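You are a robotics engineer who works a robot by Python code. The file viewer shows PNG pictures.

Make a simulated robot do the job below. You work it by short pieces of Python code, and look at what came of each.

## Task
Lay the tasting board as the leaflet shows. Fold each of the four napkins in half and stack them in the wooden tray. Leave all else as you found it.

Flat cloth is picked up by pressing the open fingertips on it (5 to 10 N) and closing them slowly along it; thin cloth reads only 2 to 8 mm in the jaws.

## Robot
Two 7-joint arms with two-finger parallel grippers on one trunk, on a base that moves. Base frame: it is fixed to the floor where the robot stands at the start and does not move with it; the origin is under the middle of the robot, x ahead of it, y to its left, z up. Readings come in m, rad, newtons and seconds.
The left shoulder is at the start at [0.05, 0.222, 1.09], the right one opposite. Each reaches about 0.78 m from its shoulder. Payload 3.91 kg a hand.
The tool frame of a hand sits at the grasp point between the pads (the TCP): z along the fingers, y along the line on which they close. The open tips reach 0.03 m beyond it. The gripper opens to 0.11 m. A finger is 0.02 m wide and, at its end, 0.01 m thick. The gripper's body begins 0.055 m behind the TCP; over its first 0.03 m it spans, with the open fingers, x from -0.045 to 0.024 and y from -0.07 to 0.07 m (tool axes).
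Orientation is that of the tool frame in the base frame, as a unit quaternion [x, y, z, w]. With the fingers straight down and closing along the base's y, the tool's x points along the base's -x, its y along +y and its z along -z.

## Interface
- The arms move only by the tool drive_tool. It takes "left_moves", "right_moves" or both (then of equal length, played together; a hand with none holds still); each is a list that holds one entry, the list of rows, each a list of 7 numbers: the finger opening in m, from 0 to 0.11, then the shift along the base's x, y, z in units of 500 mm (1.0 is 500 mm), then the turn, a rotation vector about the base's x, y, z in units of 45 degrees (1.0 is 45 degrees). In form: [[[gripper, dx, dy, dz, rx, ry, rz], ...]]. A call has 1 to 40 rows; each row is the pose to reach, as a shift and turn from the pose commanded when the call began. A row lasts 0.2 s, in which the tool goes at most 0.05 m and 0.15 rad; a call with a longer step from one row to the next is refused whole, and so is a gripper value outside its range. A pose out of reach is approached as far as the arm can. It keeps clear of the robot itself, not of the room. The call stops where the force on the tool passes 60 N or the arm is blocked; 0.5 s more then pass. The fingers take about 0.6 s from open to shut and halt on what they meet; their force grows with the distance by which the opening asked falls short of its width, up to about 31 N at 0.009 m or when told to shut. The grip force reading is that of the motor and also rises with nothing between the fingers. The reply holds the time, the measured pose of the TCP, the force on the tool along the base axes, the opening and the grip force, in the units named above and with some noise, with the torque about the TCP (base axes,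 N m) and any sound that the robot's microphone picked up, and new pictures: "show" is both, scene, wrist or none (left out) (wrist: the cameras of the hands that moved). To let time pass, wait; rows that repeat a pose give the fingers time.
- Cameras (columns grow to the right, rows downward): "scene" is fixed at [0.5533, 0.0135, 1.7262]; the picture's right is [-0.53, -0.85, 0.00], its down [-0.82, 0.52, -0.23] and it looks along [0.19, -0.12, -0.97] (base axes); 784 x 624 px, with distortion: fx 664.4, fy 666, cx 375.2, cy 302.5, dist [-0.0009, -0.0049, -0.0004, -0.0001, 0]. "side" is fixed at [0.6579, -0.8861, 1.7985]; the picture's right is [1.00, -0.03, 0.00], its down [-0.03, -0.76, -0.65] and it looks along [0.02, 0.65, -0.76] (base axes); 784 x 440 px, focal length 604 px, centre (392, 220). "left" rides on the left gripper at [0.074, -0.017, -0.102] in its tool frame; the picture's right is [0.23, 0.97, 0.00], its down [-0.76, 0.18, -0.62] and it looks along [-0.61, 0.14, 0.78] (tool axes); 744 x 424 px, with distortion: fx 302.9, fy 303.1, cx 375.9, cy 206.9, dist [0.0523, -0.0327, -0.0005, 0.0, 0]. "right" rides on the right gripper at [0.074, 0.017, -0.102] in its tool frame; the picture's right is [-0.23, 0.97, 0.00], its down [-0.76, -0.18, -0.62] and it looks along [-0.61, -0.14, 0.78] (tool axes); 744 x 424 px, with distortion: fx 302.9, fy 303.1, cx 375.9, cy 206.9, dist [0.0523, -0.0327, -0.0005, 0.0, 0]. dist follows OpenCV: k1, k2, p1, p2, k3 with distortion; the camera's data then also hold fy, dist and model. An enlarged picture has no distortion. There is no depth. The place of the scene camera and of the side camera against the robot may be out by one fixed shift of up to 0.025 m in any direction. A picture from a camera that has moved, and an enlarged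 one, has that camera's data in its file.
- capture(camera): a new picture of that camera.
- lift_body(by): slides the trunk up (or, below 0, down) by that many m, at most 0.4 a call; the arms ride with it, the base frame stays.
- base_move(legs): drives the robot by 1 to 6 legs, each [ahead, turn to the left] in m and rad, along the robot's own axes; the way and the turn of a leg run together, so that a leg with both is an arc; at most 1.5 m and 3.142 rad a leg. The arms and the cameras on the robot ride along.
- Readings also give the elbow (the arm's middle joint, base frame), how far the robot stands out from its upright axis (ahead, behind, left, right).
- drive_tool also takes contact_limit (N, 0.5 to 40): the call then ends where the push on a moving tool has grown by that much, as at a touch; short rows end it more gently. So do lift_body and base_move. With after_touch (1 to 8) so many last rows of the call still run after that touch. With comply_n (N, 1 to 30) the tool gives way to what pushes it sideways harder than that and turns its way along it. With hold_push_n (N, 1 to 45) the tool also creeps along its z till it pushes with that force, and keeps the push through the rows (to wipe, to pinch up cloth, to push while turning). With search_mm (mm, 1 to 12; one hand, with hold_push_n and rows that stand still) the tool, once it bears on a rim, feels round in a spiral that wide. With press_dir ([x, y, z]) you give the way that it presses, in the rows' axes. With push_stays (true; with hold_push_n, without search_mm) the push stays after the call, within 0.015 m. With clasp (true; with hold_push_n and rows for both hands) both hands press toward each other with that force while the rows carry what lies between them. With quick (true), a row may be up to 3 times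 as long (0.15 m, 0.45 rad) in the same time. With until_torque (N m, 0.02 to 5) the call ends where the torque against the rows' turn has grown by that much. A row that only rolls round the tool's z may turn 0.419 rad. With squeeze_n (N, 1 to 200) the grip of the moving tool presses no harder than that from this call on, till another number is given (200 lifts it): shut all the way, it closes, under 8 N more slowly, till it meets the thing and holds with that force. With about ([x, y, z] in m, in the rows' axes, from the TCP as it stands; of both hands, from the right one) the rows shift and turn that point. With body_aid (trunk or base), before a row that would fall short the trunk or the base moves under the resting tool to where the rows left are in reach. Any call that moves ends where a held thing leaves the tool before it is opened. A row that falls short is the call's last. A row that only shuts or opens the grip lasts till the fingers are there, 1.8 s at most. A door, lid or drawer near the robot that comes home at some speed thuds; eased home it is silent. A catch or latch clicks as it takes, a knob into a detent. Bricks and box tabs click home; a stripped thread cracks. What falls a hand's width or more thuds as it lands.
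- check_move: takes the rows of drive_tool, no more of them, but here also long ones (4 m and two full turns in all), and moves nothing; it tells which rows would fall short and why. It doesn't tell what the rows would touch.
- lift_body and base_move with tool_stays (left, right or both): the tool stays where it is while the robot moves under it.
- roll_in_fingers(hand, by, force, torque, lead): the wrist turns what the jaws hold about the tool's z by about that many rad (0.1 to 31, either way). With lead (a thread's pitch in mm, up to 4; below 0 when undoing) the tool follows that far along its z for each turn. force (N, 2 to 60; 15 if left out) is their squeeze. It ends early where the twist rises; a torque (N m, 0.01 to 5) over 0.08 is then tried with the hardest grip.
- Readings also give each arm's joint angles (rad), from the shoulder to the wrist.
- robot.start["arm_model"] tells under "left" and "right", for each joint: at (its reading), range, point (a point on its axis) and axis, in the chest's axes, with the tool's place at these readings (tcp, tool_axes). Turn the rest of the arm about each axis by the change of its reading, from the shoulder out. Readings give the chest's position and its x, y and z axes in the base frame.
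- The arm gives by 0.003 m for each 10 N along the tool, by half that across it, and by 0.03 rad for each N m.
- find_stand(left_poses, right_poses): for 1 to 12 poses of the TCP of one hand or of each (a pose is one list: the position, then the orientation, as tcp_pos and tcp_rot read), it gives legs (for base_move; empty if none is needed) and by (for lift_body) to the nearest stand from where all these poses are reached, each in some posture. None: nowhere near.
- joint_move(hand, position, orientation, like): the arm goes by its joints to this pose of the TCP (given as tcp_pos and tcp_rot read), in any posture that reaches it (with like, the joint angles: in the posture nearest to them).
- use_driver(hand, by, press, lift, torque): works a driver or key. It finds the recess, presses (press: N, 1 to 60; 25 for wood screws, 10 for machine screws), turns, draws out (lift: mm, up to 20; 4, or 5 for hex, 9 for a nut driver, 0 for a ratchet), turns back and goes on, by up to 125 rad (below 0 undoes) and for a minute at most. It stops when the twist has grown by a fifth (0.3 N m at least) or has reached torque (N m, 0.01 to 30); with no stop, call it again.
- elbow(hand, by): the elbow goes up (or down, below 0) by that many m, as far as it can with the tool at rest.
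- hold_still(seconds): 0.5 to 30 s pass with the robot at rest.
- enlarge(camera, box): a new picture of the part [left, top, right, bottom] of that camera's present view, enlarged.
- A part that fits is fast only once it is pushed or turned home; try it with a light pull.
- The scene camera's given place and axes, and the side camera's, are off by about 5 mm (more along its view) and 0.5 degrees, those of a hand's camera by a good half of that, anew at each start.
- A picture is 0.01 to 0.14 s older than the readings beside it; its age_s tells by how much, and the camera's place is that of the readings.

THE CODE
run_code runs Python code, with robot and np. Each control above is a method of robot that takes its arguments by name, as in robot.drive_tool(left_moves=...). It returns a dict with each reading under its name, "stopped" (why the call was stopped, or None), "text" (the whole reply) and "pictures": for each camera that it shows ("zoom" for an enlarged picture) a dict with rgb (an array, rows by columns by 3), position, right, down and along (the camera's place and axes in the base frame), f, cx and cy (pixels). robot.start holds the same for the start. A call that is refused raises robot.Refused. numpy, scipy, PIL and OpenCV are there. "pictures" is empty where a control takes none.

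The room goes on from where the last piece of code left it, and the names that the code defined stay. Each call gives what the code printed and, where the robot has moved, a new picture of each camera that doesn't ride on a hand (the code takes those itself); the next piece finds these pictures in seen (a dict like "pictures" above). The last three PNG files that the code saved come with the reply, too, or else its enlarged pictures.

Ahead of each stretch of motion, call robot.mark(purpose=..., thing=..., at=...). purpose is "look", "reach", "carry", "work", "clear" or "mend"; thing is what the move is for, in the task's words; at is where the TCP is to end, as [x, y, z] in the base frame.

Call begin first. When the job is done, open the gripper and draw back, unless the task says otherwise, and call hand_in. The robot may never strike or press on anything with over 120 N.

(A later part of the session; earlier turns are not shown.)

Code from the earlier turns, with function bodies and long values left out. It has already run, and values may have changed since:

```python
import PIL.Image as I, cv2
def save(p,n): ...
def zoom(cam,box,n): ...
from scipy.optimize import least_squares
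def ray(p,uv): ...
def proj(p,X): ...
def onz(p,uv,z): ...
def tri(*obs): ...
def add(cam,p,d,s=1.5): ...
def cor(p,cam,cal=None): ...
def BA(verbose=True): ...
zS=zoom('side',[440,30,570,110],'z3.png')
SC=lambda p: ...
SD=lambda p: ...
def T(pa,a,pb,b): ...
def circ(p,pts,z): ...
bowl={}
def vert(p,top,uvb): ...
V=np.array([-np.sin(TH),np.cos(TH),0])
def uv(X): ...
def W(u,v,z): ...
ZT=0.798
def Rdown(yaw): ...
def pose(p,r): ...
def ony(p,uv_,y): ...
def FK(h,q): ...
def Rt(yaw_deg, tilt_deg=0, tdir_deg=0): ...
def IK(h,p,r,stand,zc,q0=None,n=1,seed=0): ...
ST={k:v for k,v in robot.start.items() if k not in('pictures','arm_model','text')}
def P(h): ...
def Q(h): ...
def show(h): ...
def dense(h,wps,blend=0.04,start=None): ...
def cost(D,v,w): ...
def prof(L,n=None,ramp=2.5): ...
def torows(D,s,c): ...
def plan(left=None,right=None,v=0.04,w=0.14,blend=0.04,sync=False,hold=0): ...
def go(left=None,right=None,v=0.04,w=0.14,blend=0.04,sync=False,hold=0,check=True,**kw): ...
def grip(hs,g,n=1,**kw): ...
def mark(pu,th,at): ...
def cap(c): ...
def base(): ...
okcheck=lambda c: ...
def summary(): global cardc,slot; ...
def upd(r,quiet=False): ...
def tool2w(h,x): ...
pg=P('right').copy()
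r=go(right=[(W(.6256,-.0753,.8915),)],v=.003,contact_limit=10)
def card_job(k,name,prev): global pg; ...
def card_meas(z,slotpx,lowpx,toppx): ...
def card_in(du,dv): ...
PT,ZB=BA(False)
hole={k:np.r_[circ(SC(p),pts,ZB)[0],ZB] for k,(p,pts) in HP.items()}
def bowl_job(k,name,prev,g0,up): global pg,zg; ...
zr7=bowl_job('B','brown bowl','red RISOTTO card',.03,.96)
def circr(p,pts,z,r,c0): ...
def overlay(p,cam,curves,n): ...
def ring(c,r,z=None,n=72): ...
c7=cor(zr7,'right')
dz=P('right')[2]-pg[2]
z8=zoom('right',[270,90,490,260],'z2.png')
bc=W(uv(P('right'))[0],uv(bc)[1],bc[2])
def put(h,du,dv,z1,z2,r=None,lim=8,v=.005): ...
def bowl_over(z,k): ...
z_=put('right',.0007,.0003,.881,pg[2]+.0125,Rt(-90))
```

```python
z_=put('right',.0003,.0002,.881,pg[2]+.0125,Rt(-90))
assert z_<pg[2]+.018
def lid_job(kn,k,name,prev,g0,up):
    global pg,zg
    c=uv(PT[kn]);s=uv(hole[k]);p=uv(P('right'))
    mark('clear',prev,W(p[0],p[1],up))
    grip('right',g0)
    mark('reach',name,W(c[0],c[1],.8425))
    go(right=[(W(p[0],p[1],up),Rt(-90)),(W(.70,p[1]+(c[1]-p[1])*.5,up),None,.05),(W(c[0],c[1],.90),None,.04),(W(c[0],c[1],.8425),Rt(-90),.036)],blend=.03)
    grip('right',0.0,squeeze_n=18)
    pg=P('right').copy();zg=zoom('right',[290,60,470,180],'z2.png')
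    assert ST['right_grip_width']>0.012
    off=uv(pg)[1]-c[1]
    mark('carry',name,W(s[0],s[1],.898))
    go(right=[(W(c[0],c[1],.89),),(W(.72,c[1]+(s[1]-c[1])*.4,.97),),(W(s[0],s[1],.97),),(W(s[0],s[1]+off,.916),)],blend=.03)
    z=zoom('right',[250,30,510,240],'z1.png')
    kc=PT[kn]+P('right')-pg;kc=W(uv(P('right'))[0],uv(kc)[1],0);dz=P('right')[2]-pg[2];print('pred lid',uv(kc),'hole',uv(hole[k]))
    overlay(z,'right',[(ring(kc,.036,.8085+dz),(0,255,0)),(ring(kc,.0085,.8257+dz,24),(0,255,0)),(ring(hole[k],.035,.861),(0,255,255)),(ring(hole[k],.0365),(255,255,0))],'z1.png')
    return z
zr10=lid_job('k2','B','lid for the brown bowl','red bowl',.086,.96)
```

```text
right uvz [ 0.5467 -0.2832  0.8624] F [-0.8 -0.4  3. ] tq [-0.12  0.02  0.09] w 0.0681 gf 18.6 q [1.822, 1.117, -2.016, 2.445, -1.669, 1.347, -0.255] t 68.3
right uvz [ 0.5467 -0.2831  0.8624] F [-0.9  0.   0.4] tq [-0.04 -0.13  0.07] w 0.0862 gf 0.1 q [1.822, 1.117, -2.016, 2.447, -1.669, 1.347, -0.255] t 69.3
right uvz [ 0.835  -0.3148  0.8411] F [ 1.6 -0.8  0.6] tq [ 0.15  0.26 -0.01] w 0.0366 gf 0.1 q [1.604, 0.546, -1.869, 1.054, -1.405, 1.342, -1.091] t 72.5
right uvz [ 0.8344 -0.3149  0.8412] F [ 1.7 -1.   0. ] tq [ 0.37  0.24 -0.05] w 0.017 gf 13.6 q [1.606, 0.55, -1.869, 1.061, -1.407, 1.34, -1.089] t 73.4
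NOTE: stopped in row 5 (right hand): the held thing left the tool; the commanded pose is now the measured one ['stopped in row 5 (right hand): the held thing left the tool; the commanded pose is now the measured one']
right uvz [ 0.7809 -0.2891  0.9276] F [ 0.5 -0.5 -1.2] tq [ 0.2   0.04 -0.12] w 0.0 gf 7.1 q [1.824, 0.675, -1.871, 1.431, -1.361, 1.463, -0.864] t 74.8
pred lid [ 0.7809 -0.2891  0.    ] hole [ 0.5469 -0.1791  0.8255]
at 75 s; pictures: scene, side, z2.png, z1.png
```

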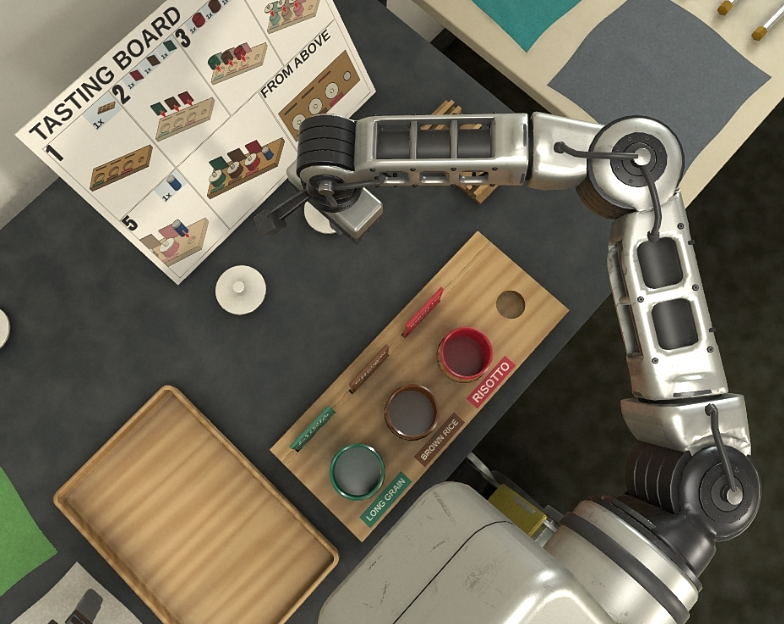

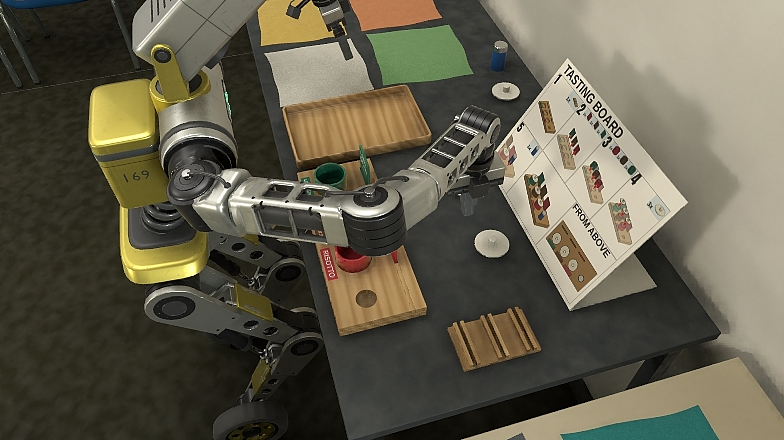

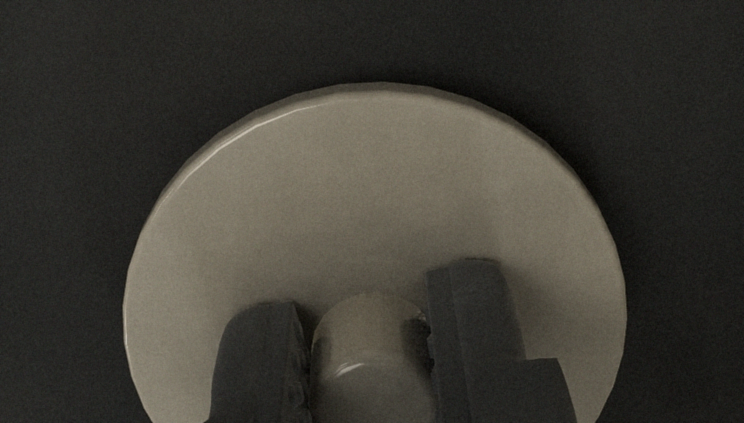

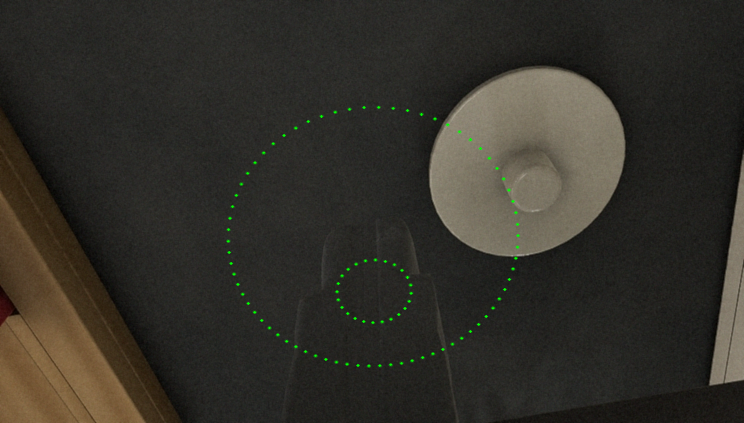

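```python
kc=PT['k2'];Rg=Rt(-90)
fl=[np.array([pg+Rg.apply([x,y,z]) for z in np.arange(0,.0301,.005)]) for x in(.01,) for y in(.0085,-.0085)]
overlay(zg,'right',[(ring(kc,.036,.8085),(0,255,0)),(ring(kc,.0085,.8257,24),(0,255,0)),(ring(kc,.0085,.8085,24),(0,255,255))]+[(f,(255,0,0)) for f in fl],'z1.png')
zz=zoom('side',[430,160,540,265],'z2.png')
z=zoom('right',[320,40,480,190],'z3.png')
overlay(z,'right',[(ring(kc,.036,.8085),(0,255,0)),(ring(kc,.0085,.8257,24),(0,255,0))],'z3.png')
print(proj(SD(zz),[tool2w('right',[x,0,.03]) for x in(-.01,.01)]))
```

```text
[[325.2196 231.7238]
 [309.8007 201.3007]]
at 75 s; pictures: z1.png, z2.png, z3.png
```

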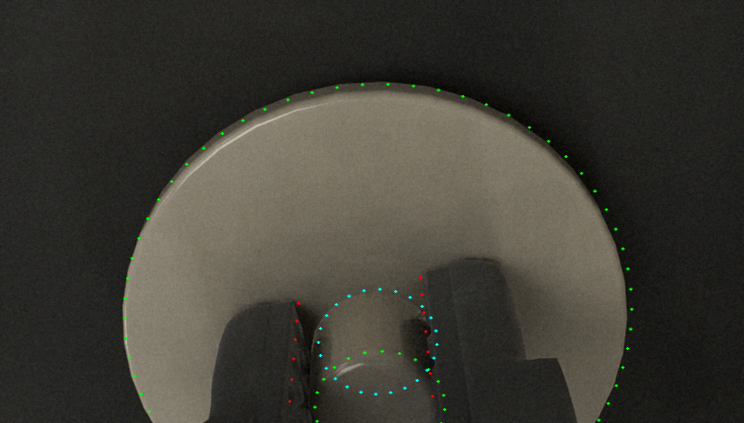

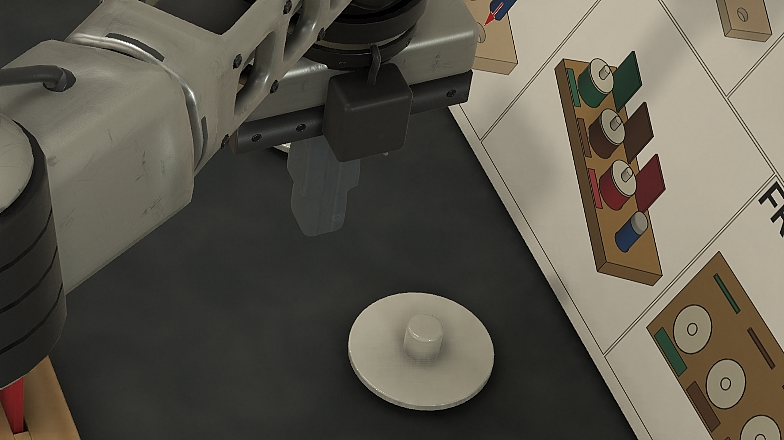

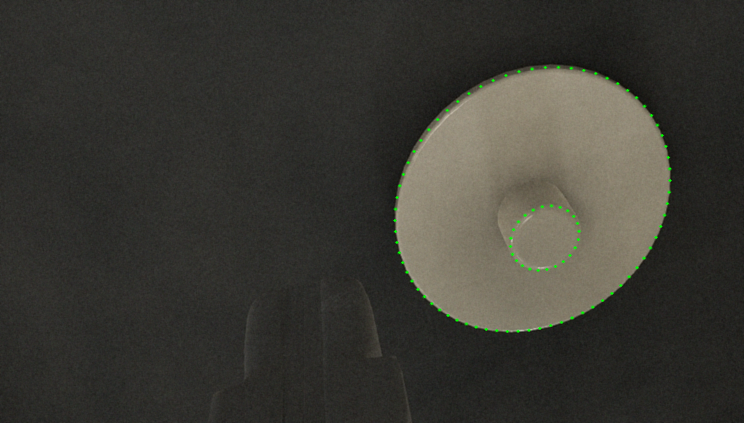

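```python
c=uv(PT['k2'])
mark('mend','lid for the brown bowl',W(c[0],c[1],.840))
go(right=[(W(c[0],c[1],.885),Rt(-90),.036),(W(c[0],c[1],.8405),Rt(-90),.032)],blend=.025,v=.03)
grip('right',0.0,n=2,squeeze_n=200)
pg=P('right').copy();zg=zoom('right',[310,100,450,200],'z2.png')
```

```text
right uvz [ 0.8347 -0.3148  0.8411] F [ 0.9 -0.4 -0.3] tq [0.18 0.09 0.01] w 0.0322 gf 0.1 q [1.613, 0.546, -1.881, 1.058, -1.398, 1.339, -1.089] t 76.5
right uvz [ 0.8347 -0.3149  0.8413] F [ 1.  -0.1  0.9] tq [-0.03  0.19 -0.09] w 0.0166 gf 30.9 q [1.613, 0.546, -1.881, 1.059, -1.4, 1.337, -1.079] t 77.2
at 77 s; pictures: scene, side, z2.png
```

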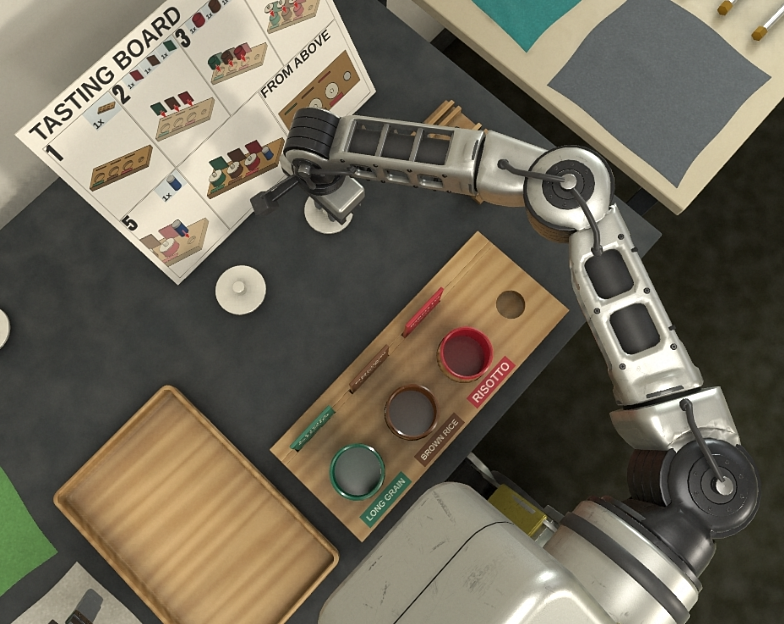

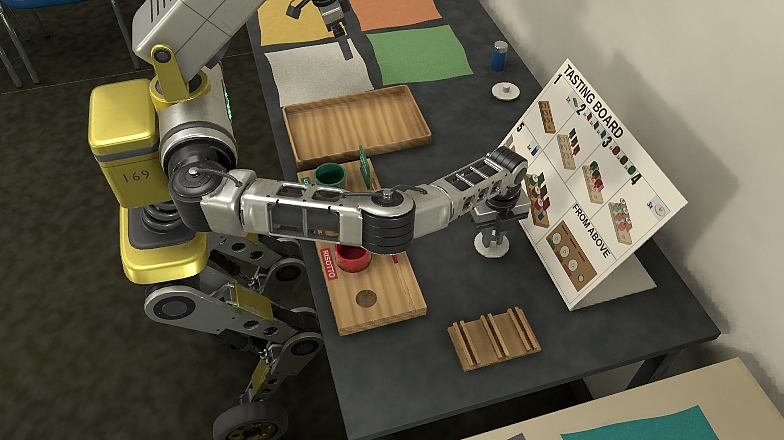

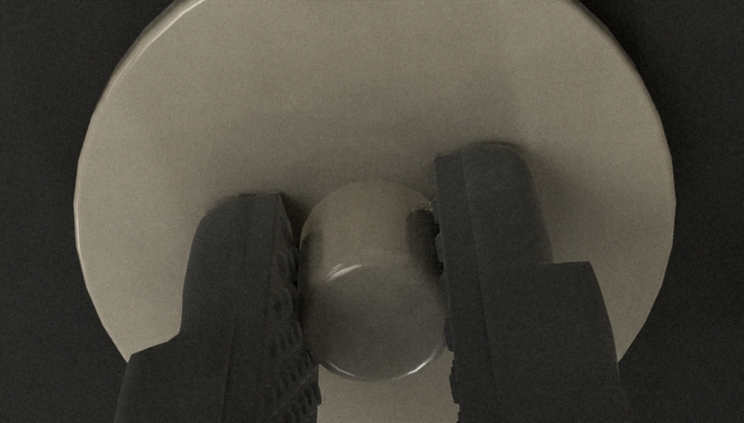

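```python
def lid_carry(kn,k,name):
    c=uv(PT[kn]);s=uv(hole[k]);off=uv(pg)[1]-c[1]
    mark('carry',name,W(s[0],s[1],.898))
    r=go(right=[(W(uv(pg)[0],uv(pg)[1],.865),)],v=.012)
    assert ST['right_grip_width']>.012 and not r['stopped']
    r=go(right=[(W(.72,c[1]+(s[1]-c[1])*.4,.97),),(W(s[0],s[1],.97),),(W(s[0],s[1]+off,.916),)],blend=.03,v=.035)
    z=zoom('right',[250,30,510,240],'z1.png')
    kc=PT[kn]+P('right')-pg;kc=W(uv(P('right'))[0],uv(kc)[1],0);dz=P('right')[2]-pg[2];print('pred lid',uv(kc),'hole',uv(hole[k]))
    overlay(z,'right',[(ring(kc,.036,.8085+dz),(0,255,0)),(ring(kc,.0085,.8257+dz,24),(0,255,0)),(ring(hole[k],.035,.861),(0,255,255)),(ring(hole[k],.0365),(255,255,0))],'z1.png')
    return z
zr10=lid_carry('k2','B','lid for the brown bowl')
```

```text
right uvz [ 0.8347 -0.3154  0.8643] F [-1.   0.6 -2.7] tq [-0.09 -0.22 -0.2 ] w 0.0166 gf 30.7 q [1.653, 0.557, -1.869, 1.075, -1.389, 1.382, -1.077] t 78.7
NOTE: stopped in row 10 (right hand): the held thing left the tool; the commanded pose is now the measured one ['stopped in row 10 (right hand): the held thing left the tool; the commanded pose is now the measured one']
right uvz [ 0.6064 -0.2067  0.9699] F [ 2.3 -1.3 -1.8] tq [ 0.33  0.24 -0.05] w 0.0 gf 23.3 q [2.004, 0.764, -1.789, 2.154, -1.271, 1.478, -0.223] t 80.9
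pred lid [ 0.6064 -0.2067  0.    ] hole [ 0.5469 -0.1791  0.8255]
at 81 s; pictures: scene, side, z1.png
```

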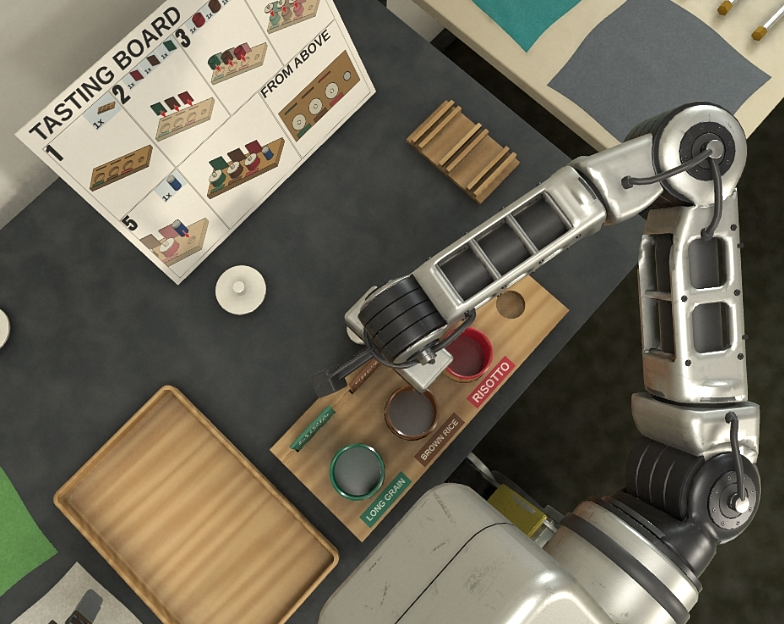

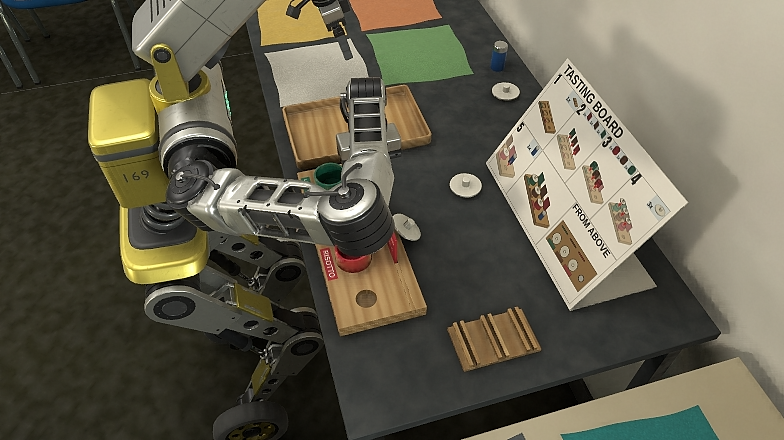

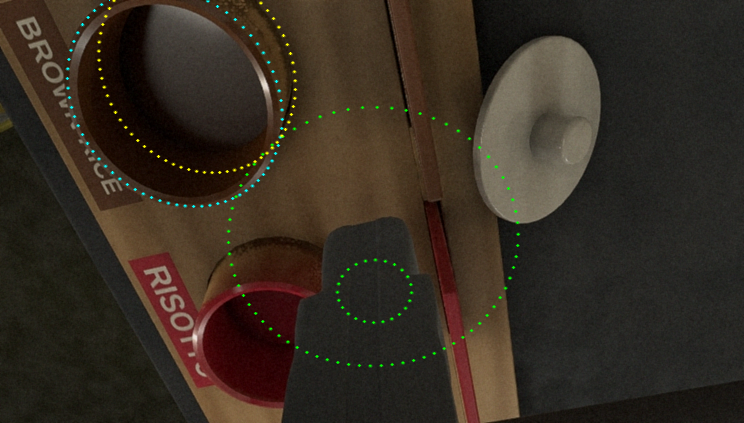

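```python
zd1=zoom('side',[365,195,465,265],'z1.png');zd2=zoom('right',[385,25,495,135],'z2.png');zd3=zoom('scene',[310,290,420,400],'z3.png')
print(r['text'])
```

```text
time_s: 19.9
left_tcp_pos: [0.5693, 0.4354, 0.9698]
left_tcp_rot: [-0.124, 0.984, 0.017, 0.126]
left_contact_force: [-0.7, 1.0, -0.2]
left_ft_torque: [-0.23, -0.21, 0.04]
left_grip_width: 0.1099
left_gripper_force: 0.1
left_joint angles: [1.435, 1.391, -1.19, 2.08, 1.51, -1.6, 0.674]
left_elbow: [0.262, 0.526, 1.087]
right_tcp_pos: [0.6253, 0.0824, 0.8977]
right_tcp_rot: [0.614, 0.789, 0.0, 0.002]
right_contact_force: [-0.3, 1.8, -0.2]
right_ft_torque: [-0.32, -0.06, -0.04]
right_grip_width: 0.0041
right_gripper_force: 30.7
right_joint angles: [1.84, 0.278, -1.857, 1.873, -1.381, 1.304, -0.035]
right_elbow: [0.664, -0.193, 1.161]
right joints allow a turn about the tool's z of: [3.665, -2.967]
trunk travel left (down, up): [-0.332, 0.151]
robot x, y, heading: [0.2733, -0.0019, 0.252]
stands out: [0.43, 0.29, 0.58, 0.34]
chest position: [0.2711, 0.0001, 1.0893]
chest axes: [[0.9685, 0.249, 0.0], [-0.249, 0.9685, 0.0], [0.0, 0.0, 1.0]]
stopped in row 5 (right hand): the force on the tool changed by as much as was asked; the commanded pose now lies on the row's line, as far along as the tool got
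at 81 s; pictures: z1.png, z2.png, z3.png
```

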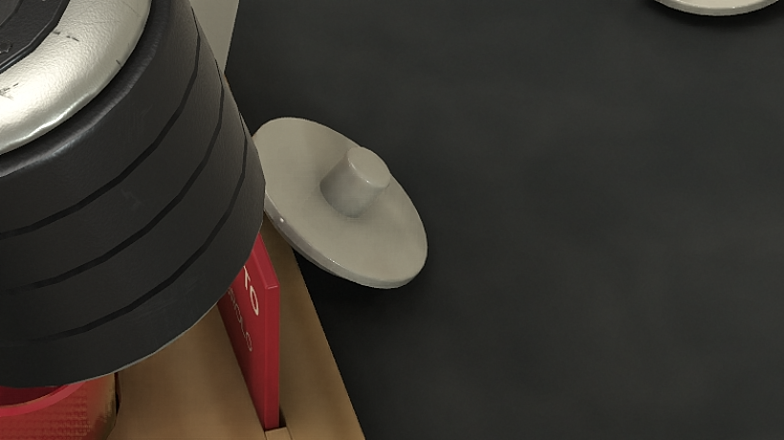

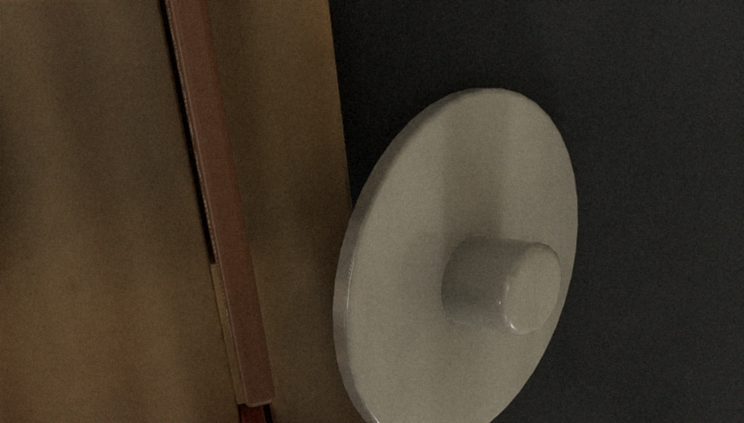

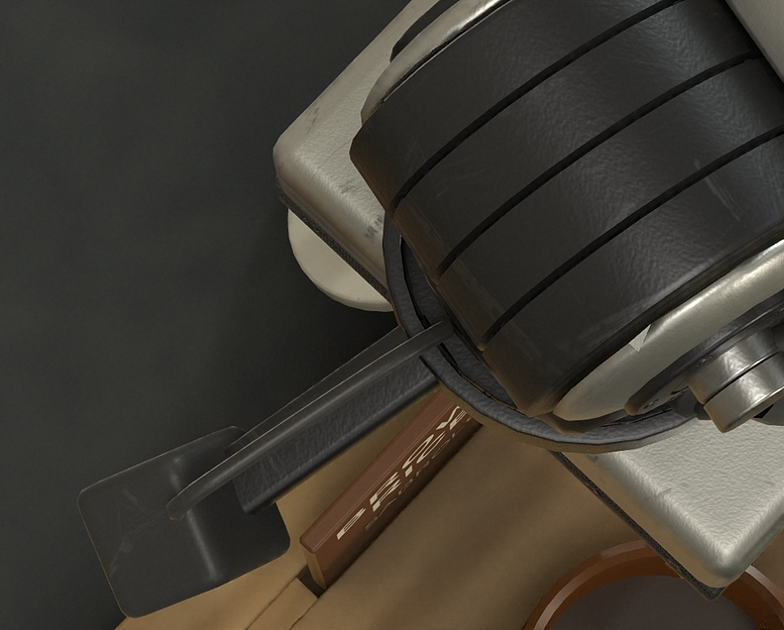

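```python
def fitdisc(obs,knob,c0,n0=np.array([0,0,1.]),rad=.036,hk=.0172):
    def unp(x): n=np.r_[x[3:5],1.];return x[:3],n/np.linalg.norm(n)
    def f(x):
        c,n=unp(x);r=[]
        for p,pts in obs:
            for q in pts:
                o,d=ray(p,q);X=o+d*((c-o)@n)/(d@n);r.append((np.linalg.norm(X-c)-rad)*1000)
        for p,q in knob:
            o,d=ray(p,q);e=c+hk*n-o;r+=list((e-d*(e@d))*1500)
        return r
    s=least_squares(f,np.r_[c0,n0[:2]/n0[2]],loss='soft_l1',x_scale=.001);c,n=unp(s.x);return c,n,s.fun.round(1)
d1,d2=SD(zd1),cor(zd2,'right')
kt,e=tri((d1,(367,167)),(d2,(531,289)));print(uv(kt),e)
lc,ln,e=fitdisc([(d2,[(495,90),(545,115),(577,200),(565,300),(520,390),(352,310),(375,205),(430,122)]),(d1,[(285,118),(252,140),(270,193),(310,243),(385,279),(425,255),(415,205)])],[(d1,(367,167)),(d2,(531,289))],kt-[0,0,.017])
print(uv(lc),uv(ln),np.degrees(np.arccos(ln[2])),e)
```

```text
[ 0.6833 -0.2328  0.8352] [0.0003, 0.0003]
[ 0.674  -0.2331  0.8225] [0.6119 0.0067 0.7909] 37.72910534036561 [-0.4 -0.7 -0.  -0.2 -0.9 -0.3 -0.3 -0.5 -0.5  0.2 -1.6 -0.2 -1.1  0.2
  3.2  1.5  0.6  0.6  2.4  0.1  0.8]
at 81 s; pictures: none, as the robot has not moved
```

```python
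tl=36.;n_=W(np.sin(np.radians(tl)),0,np.cos(np.radians(tl)));rl=Rt(-90,tl,180)
print(rl.apply([0,0,1])+n_)
g_=kt-n_*.0172+n_*.0315
mark('mend','fallen lid',g_)
wp=[(W(.70,-.225,.965),Rt(-90,14,180),.03),(g_+n_*.035,rl,.036)]
c=robot.check_move(**plan(right=wp+[(g_,rl,.034)]));print(c['text'])
```

```text
[0. 0. 0.]
every row is in reach
at 81 s; pictures: scene, side
```

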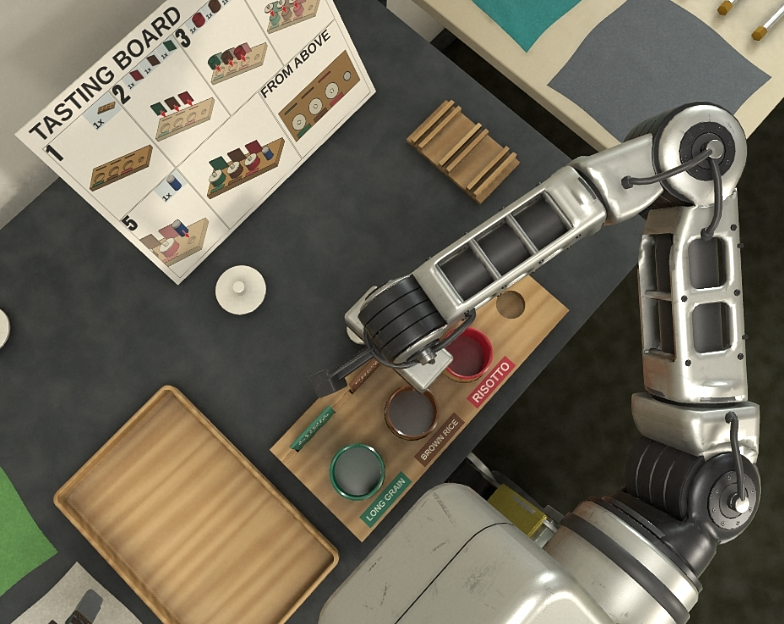

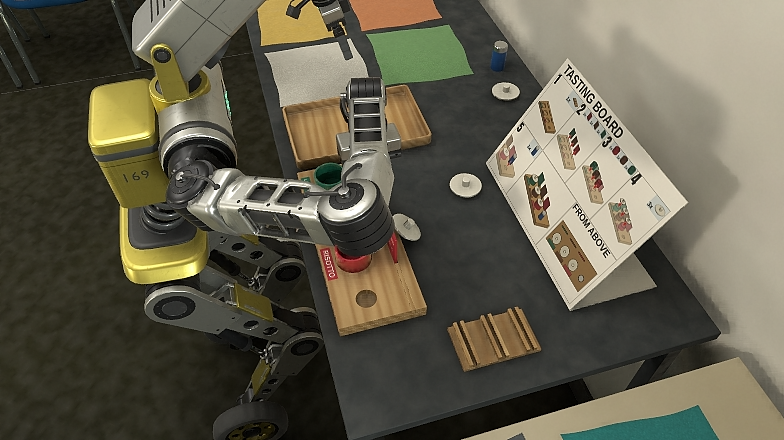

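```python
go(right=wp,blend=.04)
def ringn(c,n,r,m=48):
    a=np.cross(n,V);a/=np.linalg.norm(a);b=np.cross(n,a);t=np.linspace(0,2*np.pi,m,endpoint=False);return c+r*(np.outer(np.cos(t),a)+np.outer(np.sin(t),b))
z=zoom('right',[280,40,480,180],'z1.png')
overlay(z,'right',[(ringn(kt-n_*.0172,n_,.036),(0,255,0)),(ringn(kt,n_,.0087,24),(0,255,0)),(ringn(kt-n_*.0172,n_,.0087,24),(0,255,255))],'z1.png')
```

```text
right uvz [ 0.7121 -0.233   0.8748] F [ 0.8  2.  -1. ] tq [-0.19  0.15  0.2 ] w 0.0359 gf 0.1 q [1.602, 0.419, -1.857, 1.117, -1.031, 1.831, -0.89] t 83.0
at 83 s; pictures: scene, side, z1.png
```

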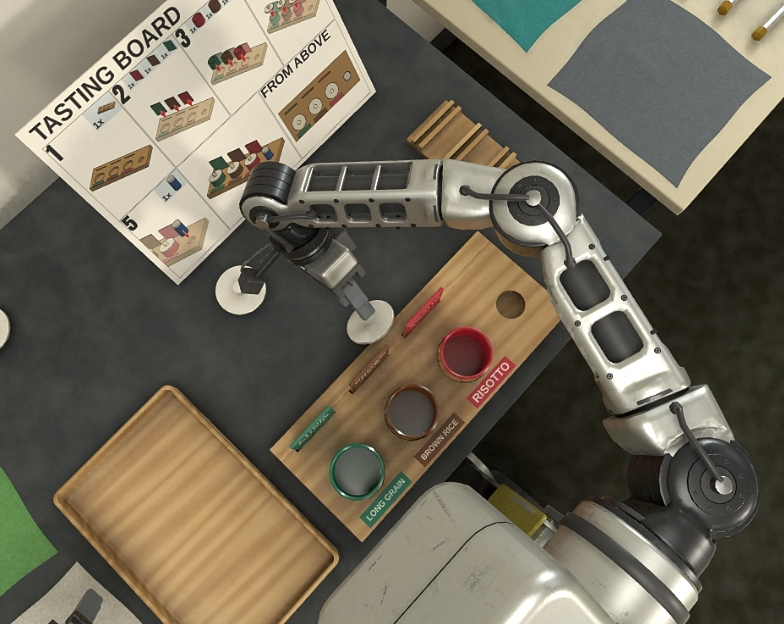

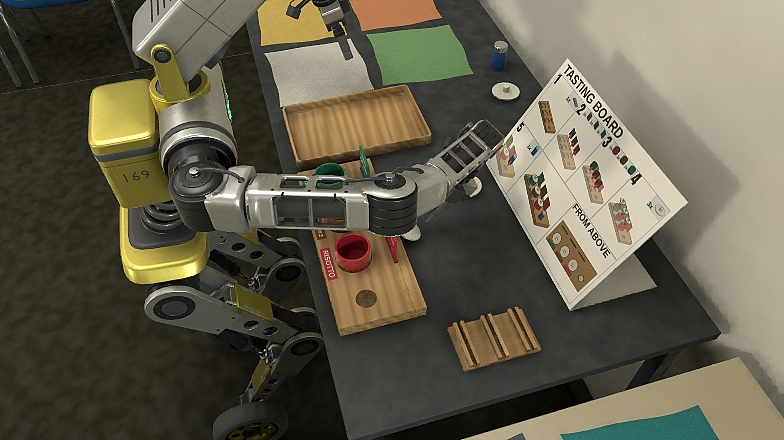

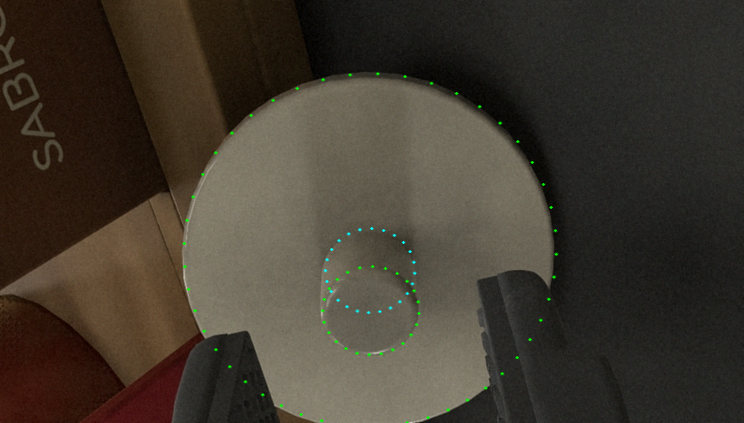

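```python
g_=kt-n_*.0172+n_*.0308
go(right=[(g_,rl,.03)],v=.015)
grip('right',0.0,n=2)
BX=[310,90,450,190]
ims=[zoom('right',BX,'z1.png')['rgb']]
go(right=[(W(.703,-.233,.857),Rt(-90,20,180)),(W(.712,-.233,.852),Rt(-90))],v=.012,w=.12,blend=.01)
ims.append(zoom('right',BX,'z2.png')['rgb'])
r=upd(robot.hold_still(seconds=1.5));show('right')
ims.append(zoom('right',BX,'z3.png')['rgb'])
```

```text
right uvz [ 0.6932 -0.2326  0.8487] F [ 5.1 -0.3  5.5] tq [0.17 0.13 0.  ] w 0.03 gf 0.0 q [1.578, 0.459, -1.897, 1.218, -1.033, 1.745, -0.859] t 84.5
right uvz [ 0.6927 -0.2323  0.8492] F [ 2.9 -0.1  5.4] tq [ 0.13  0.17 -0.02] w 0.0166 gf 31.1 q [1.578, 0.459, -1.897, 1.22, -1.031, 1.745, -0.857] t 85.3
right uvz [ 0.7108 -0.2333  0.8494] F [-0.6  0.2 -2.5] tq [ 0.09 -0.17 -0.09] w 0.0166 gf 31.2 q [1.737, 0.677, -1.953, 1.759, -1.496, 1.272, -0.52] t 87.3
right uvz [ 0.7107 -0.2332  0.8492] F [-0.8  0.  -2.3] tq [ 0.12 -0.19 -0.08] w 0.0166 gf 31.2 q [1.735, 0.677, -1.953, 1.758, -1.494, 1.274, -0.522] t 88.8
at 89 s; pictures: scene, side, z1.png, z2.png, z3.png
```

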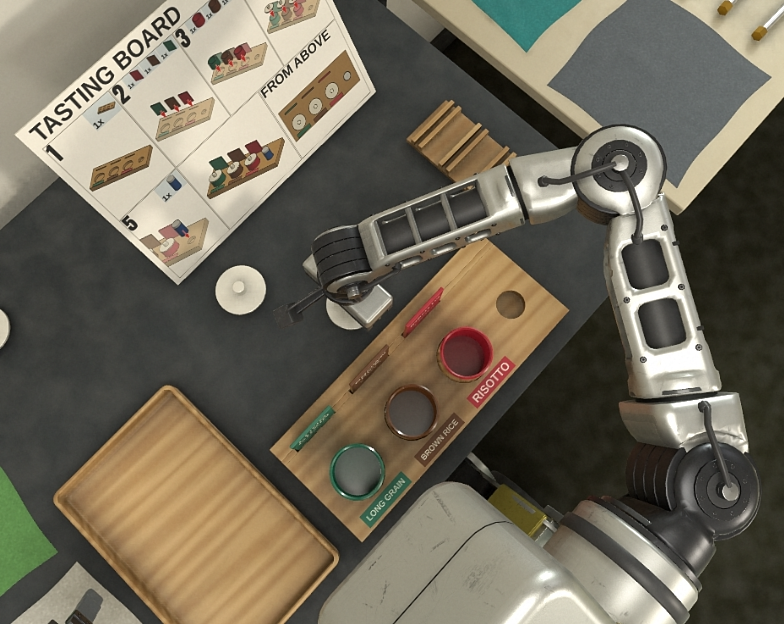

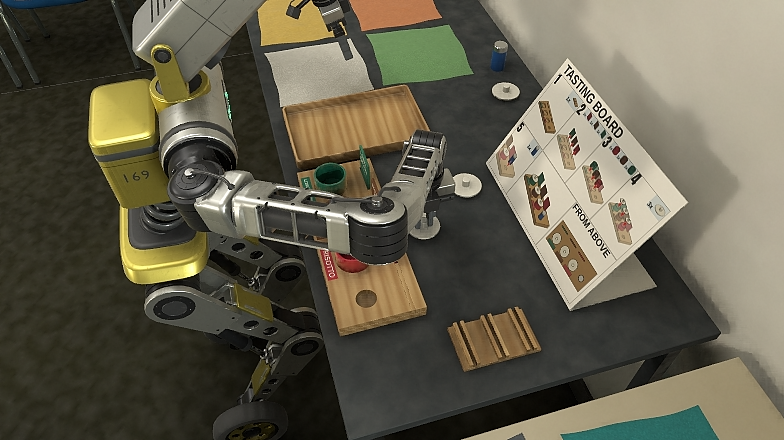

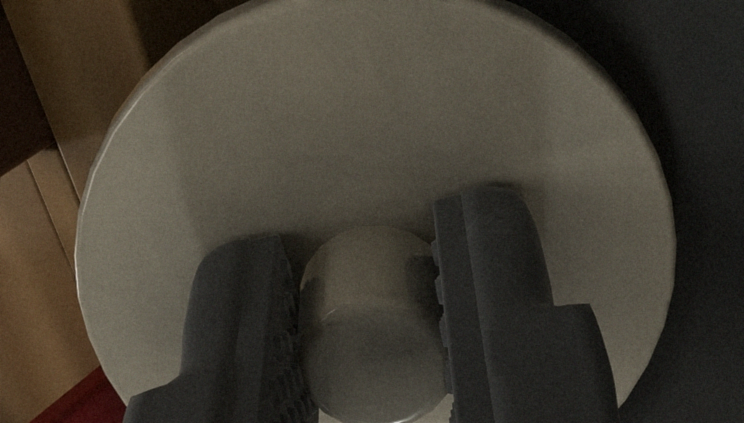

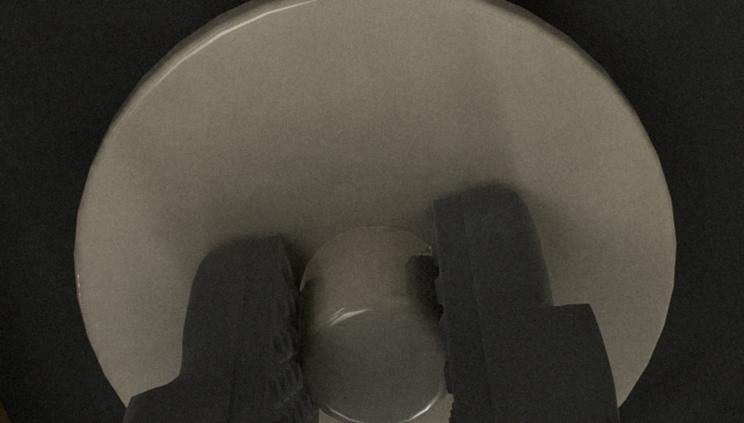

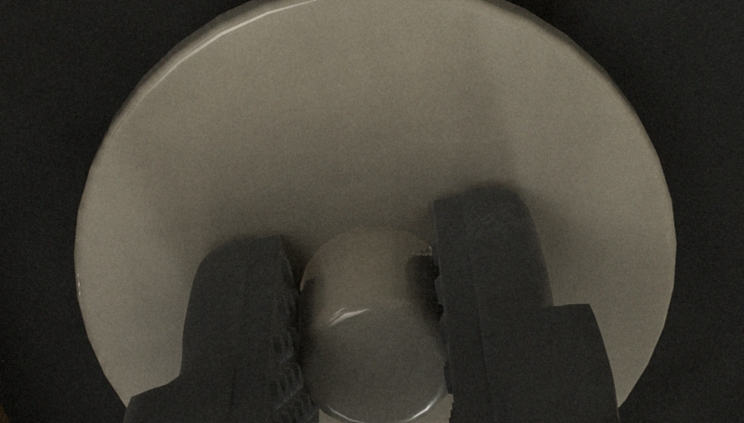

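```python
s=uv(hole['B'])
mark('carry','lid for the brown bowl',W(s[0],s[1],.898))
r=go(right=[(W(.705,-.228,.963),),(W(s[0],s[1],.963),),(W(s[0],s[1],.915),Rt(-90))],blend=.035,v=.02)
def lid_over(h,k,box=[250,30,510,240],off=(0,0,.0325)):
    z=zoom(h,box,'z1.png');kc=tool2w(h,off);print('pred lid',uv(kc),'hole',uv(hole[k]))
    overlay(z,h,[(ring(kc,.036),(0,255,0)),(ring(kc,.0087,kc[2]+.0172,24),(0,255,0)),(ring(hole[k],.035,.861),(0,255,255)),(ring(hole[k],.0365),(255,255,0))],'z1.png');return z
zr10=lid_over('right','B')
```

```text
right uvz [ 0.5472 -0.1796  0.9152] F [ 1.4  0.7 -0.7] tq [ 0.01  0.14 -0.01] w 0.0166 gf 30.9 q [1.927, 0.675, -1.857, 2.363, -1.419, 1.337, 0.058] t 92.7
pred lid [ 0.5473 -0.1796  0.8827] hole [ 0.5469 -0.1791  0.8255]
at 93 s; pictures: scene, side, z1.png
```

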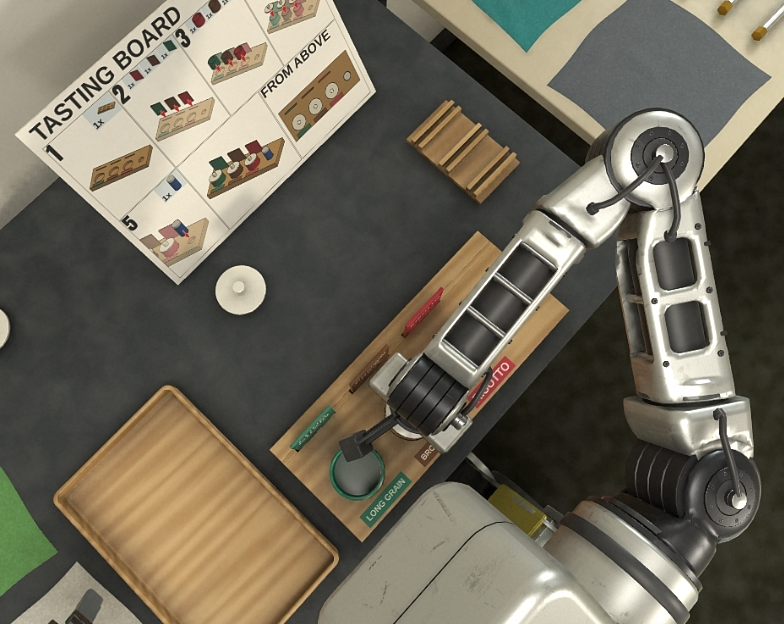

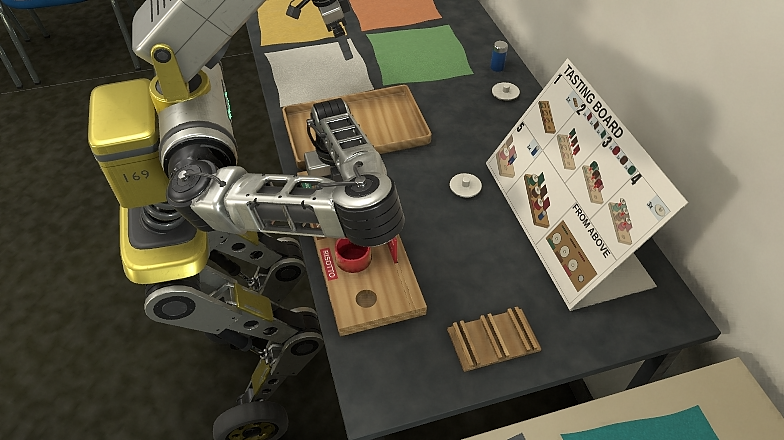

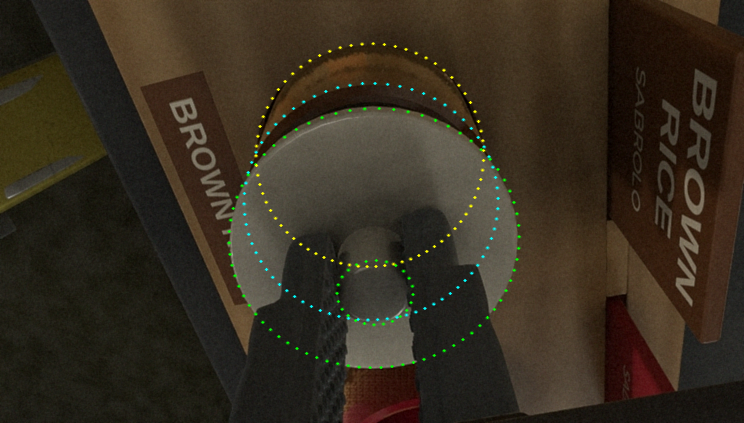

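```python
z_=put('right',-.0002,.0005,.910,.8945,Rt(-90),lim=7)
assert z_<.901
c=uv(PT['k1']);p=uv(P('right'))
mark('clear','lid on the brown bowl',W(p[0],p[1],.955))
grip('right',.034)
mark('reach','lid for the green bowl',W(c[0],c[1],.841))
go(right=[(W(p[0],p[1],.958),Rt(-90)),(W(.70,p[1]+(c[1]-p[1])*.5,.958),None,.04),(W(c[0],c[1],.90),None,.04),(W(c[0],c[1],.8415),Rt(-90),.032)],blend=.03)
z=zoom('right',[280,60,480,220],'z1.png')
overlay(z,'right',[(ring(PT['k1'],.036,.8085),(0,255,0)),(ring(PT['k1'],.0087,.8257,24),(0,255,0))],'z1.png')
```

```text
NOTE: stopped in row 7 (right hand): the force on the tool changed by as much as was asked; the commanded pose now lies on the row's line, as far along as the tool got ["stopped in row 7 (right hand): the force on the tool changed by as much as was asked; the commanded pose now lies on the row's line, as far along as the tool got"]
right uvz [ 0.5468 -0.179   0.8982] F [-2.4 -3.1 -0.6] tq [ 0.4  -0.37  0.03] w 0.0166 gf 31.1 q [1.909, 0.661, -1.908, 2.367, -1.473, 1.297, 0.073] t 94.7
right uvz [ 0.5468 -0.1791  0.8982] F [-0.8 -3.  -0.5] tq [ 0.4  -0.12  0.  ] w 0.0337 gf 0.1 q [1.908, 0.661, -1.908, 2.367, -1.473, 1.297, 0.073] t 95.2
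right uvz [ 0.8425 -0.141   0.8415] F [-1.8  0.3 -0.4] tq [-0.04 -0.31 -0.05] w 0.0326 gf 0.0 q [1.573, 0.108, -1.847, 0.803, -1.372, 1.379, -0.894] t 98.1
at 98 s; pictures: scene, side, z1.png
```

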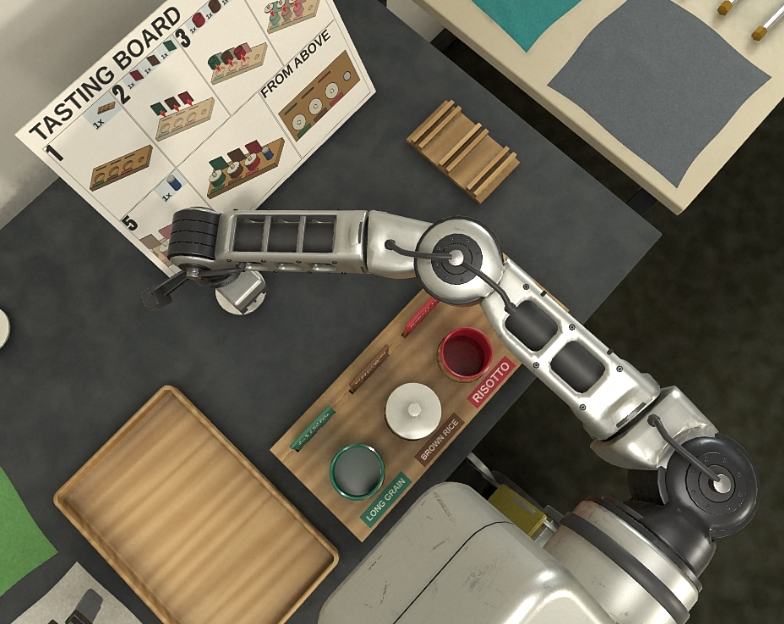

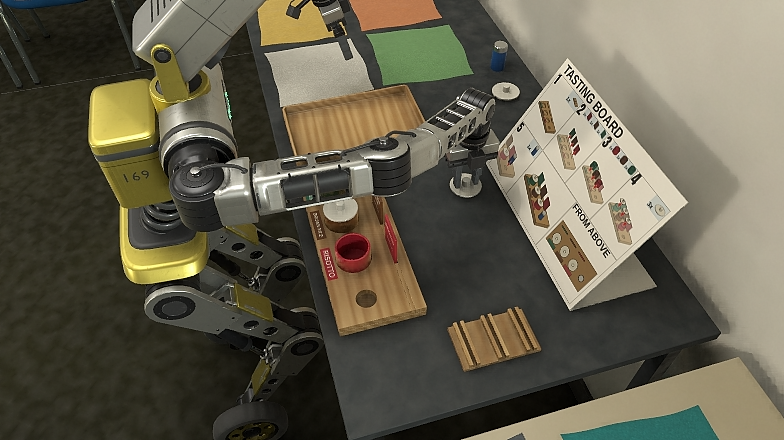

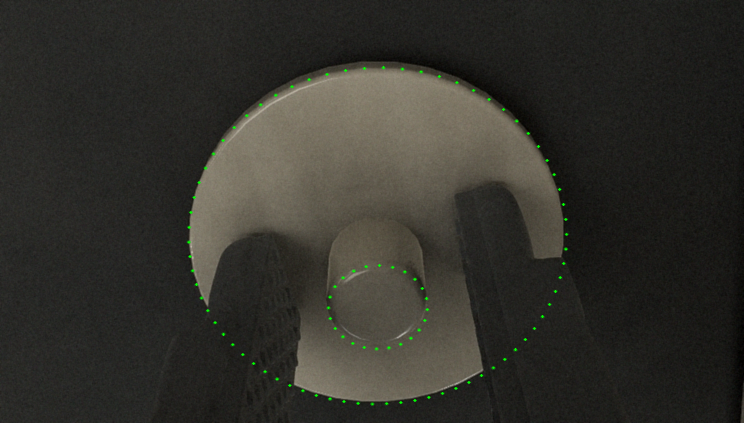

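```python
grip('right',0.0,n=2)
assert ST['right_grip_width']>.012
s=uv(hole['G']);p=uv(P('right'))
mark('carry','lid for the green bowl',W(s[0],s[1],.898))
r=go(right=[(W(p[0],p[1],.862),),(W(.76,-.115,.885),),(W(.695,-.095,.963),),(W(s[0],s[1],.963),),(W(s[0],s[1],.915),Rt(-90))],blend=.03,v=.02)
zr11=lid_over('right','G')
```

```text
right uvz [ 0.8428 -0.1413  0.8419] F [-1.8 -1.6  0.7] tq [ 0.22 -0.43 -0.05] w 0.0166 gf 30.7 q [1.573, 0.108, -1.847, 0.805, -1.374, 1.379, -0.894] t 98.9
right uvz [ 0.5468 -0.0738  0.9142] F [-0.8 -0.3 -0.9] tq [ 0.   -0.07  0.11] w 0.0166 gf 31.0 q [1.916, 0.264, -1.812, 2.131, -1.358, 1.272, 0.227] t 103.8
pred lid [ 0.5468 -0.0737  0.8817] hole [ 0.5467 -0.0741  0.8255]
at 104 s; pictures: scene, side, z1.png
```

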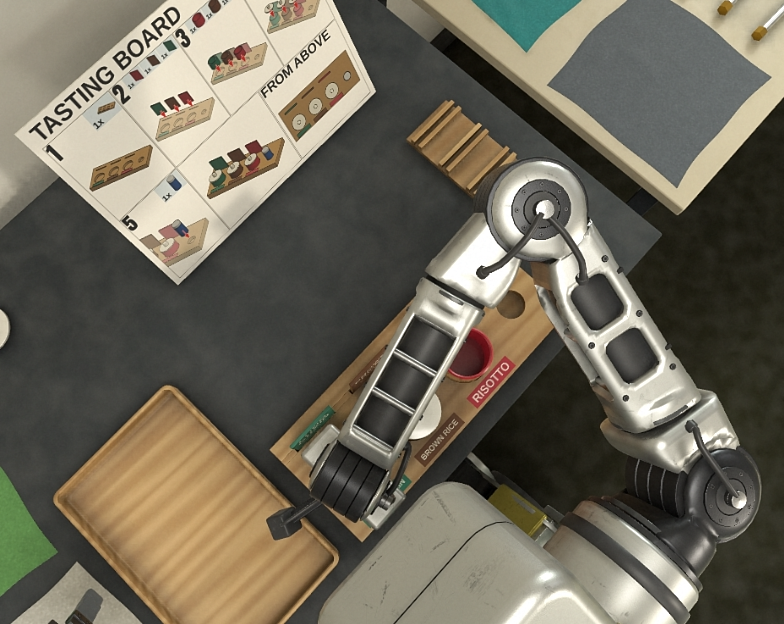

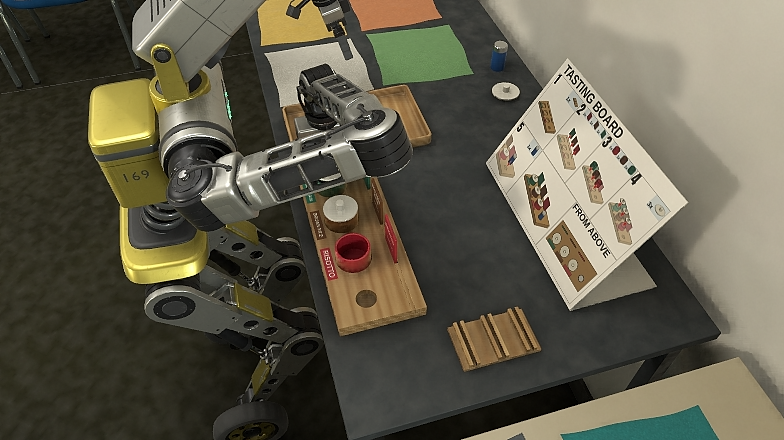

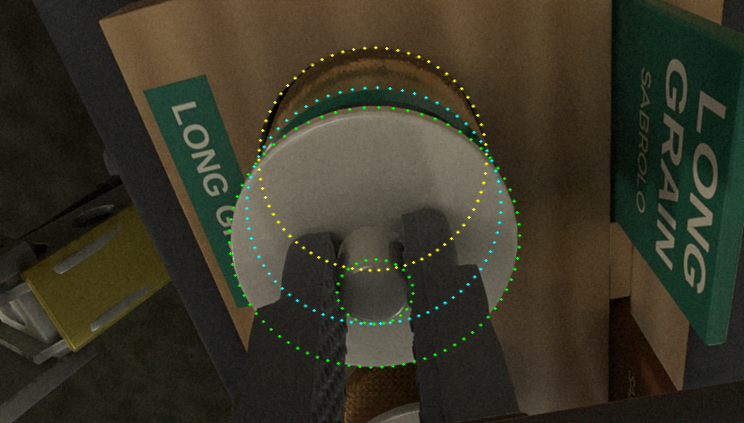

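```python
z_=put('right',.0007,-.0006,.909,.8965,Rt(-90),lim=7)
assert z_<.901
mark('clear','lid on the green bowl',W(.547,-.074,.955))
grip('right',.034)
l3=onz(SD(zS),(401,306),0.8257);l3b=onz(SD(zS),(397,335),0.8085);print(uv(l3),uv(l3b))
zq=zoom('scene',[0,280,110,380],'z1.png')
sb=onz(SD(zS),(350,203),ZT);print('shaker',uv(sb),uv(vert(SD(zS),sb,(370,81))))
print(ST['left_joint angles'],ST['stands out'])
```

```text
right uvz [ 0.548  -0.0748  0.8988] F [-0.3 -1.5  4.3] tq [-0.01  0.04 -0.04] w 0.0166 gf 30.8 q [1.887, 0.257, -1.845, 2.129, -1.401, 1.251, 0.232] t 105.4
right uvz [ 0.548  -0.0748  0.8989] F [-1.4 -1.4 -0.1] tq [ 0.22 -0.13 -0.01] w 0.0337 gf 0.0 q [1.887, 0.258, -1.845, 2.131, -1.401, 1.25, 0.232] t 106.4
[1.0651 0.1474 0.8257] [1.0658 0.1475 0.8085]
shaker [1.0923 0.2649 0.798 ] [1.0926 0.2648 0.8689]
[1.435, 1.391, -1.192, 2.082, 1.508, -1.599, 0.674] [0.43, 0.29, 0.58, 0.34]
at 106 s; pictures: scene, side, z1.png
```

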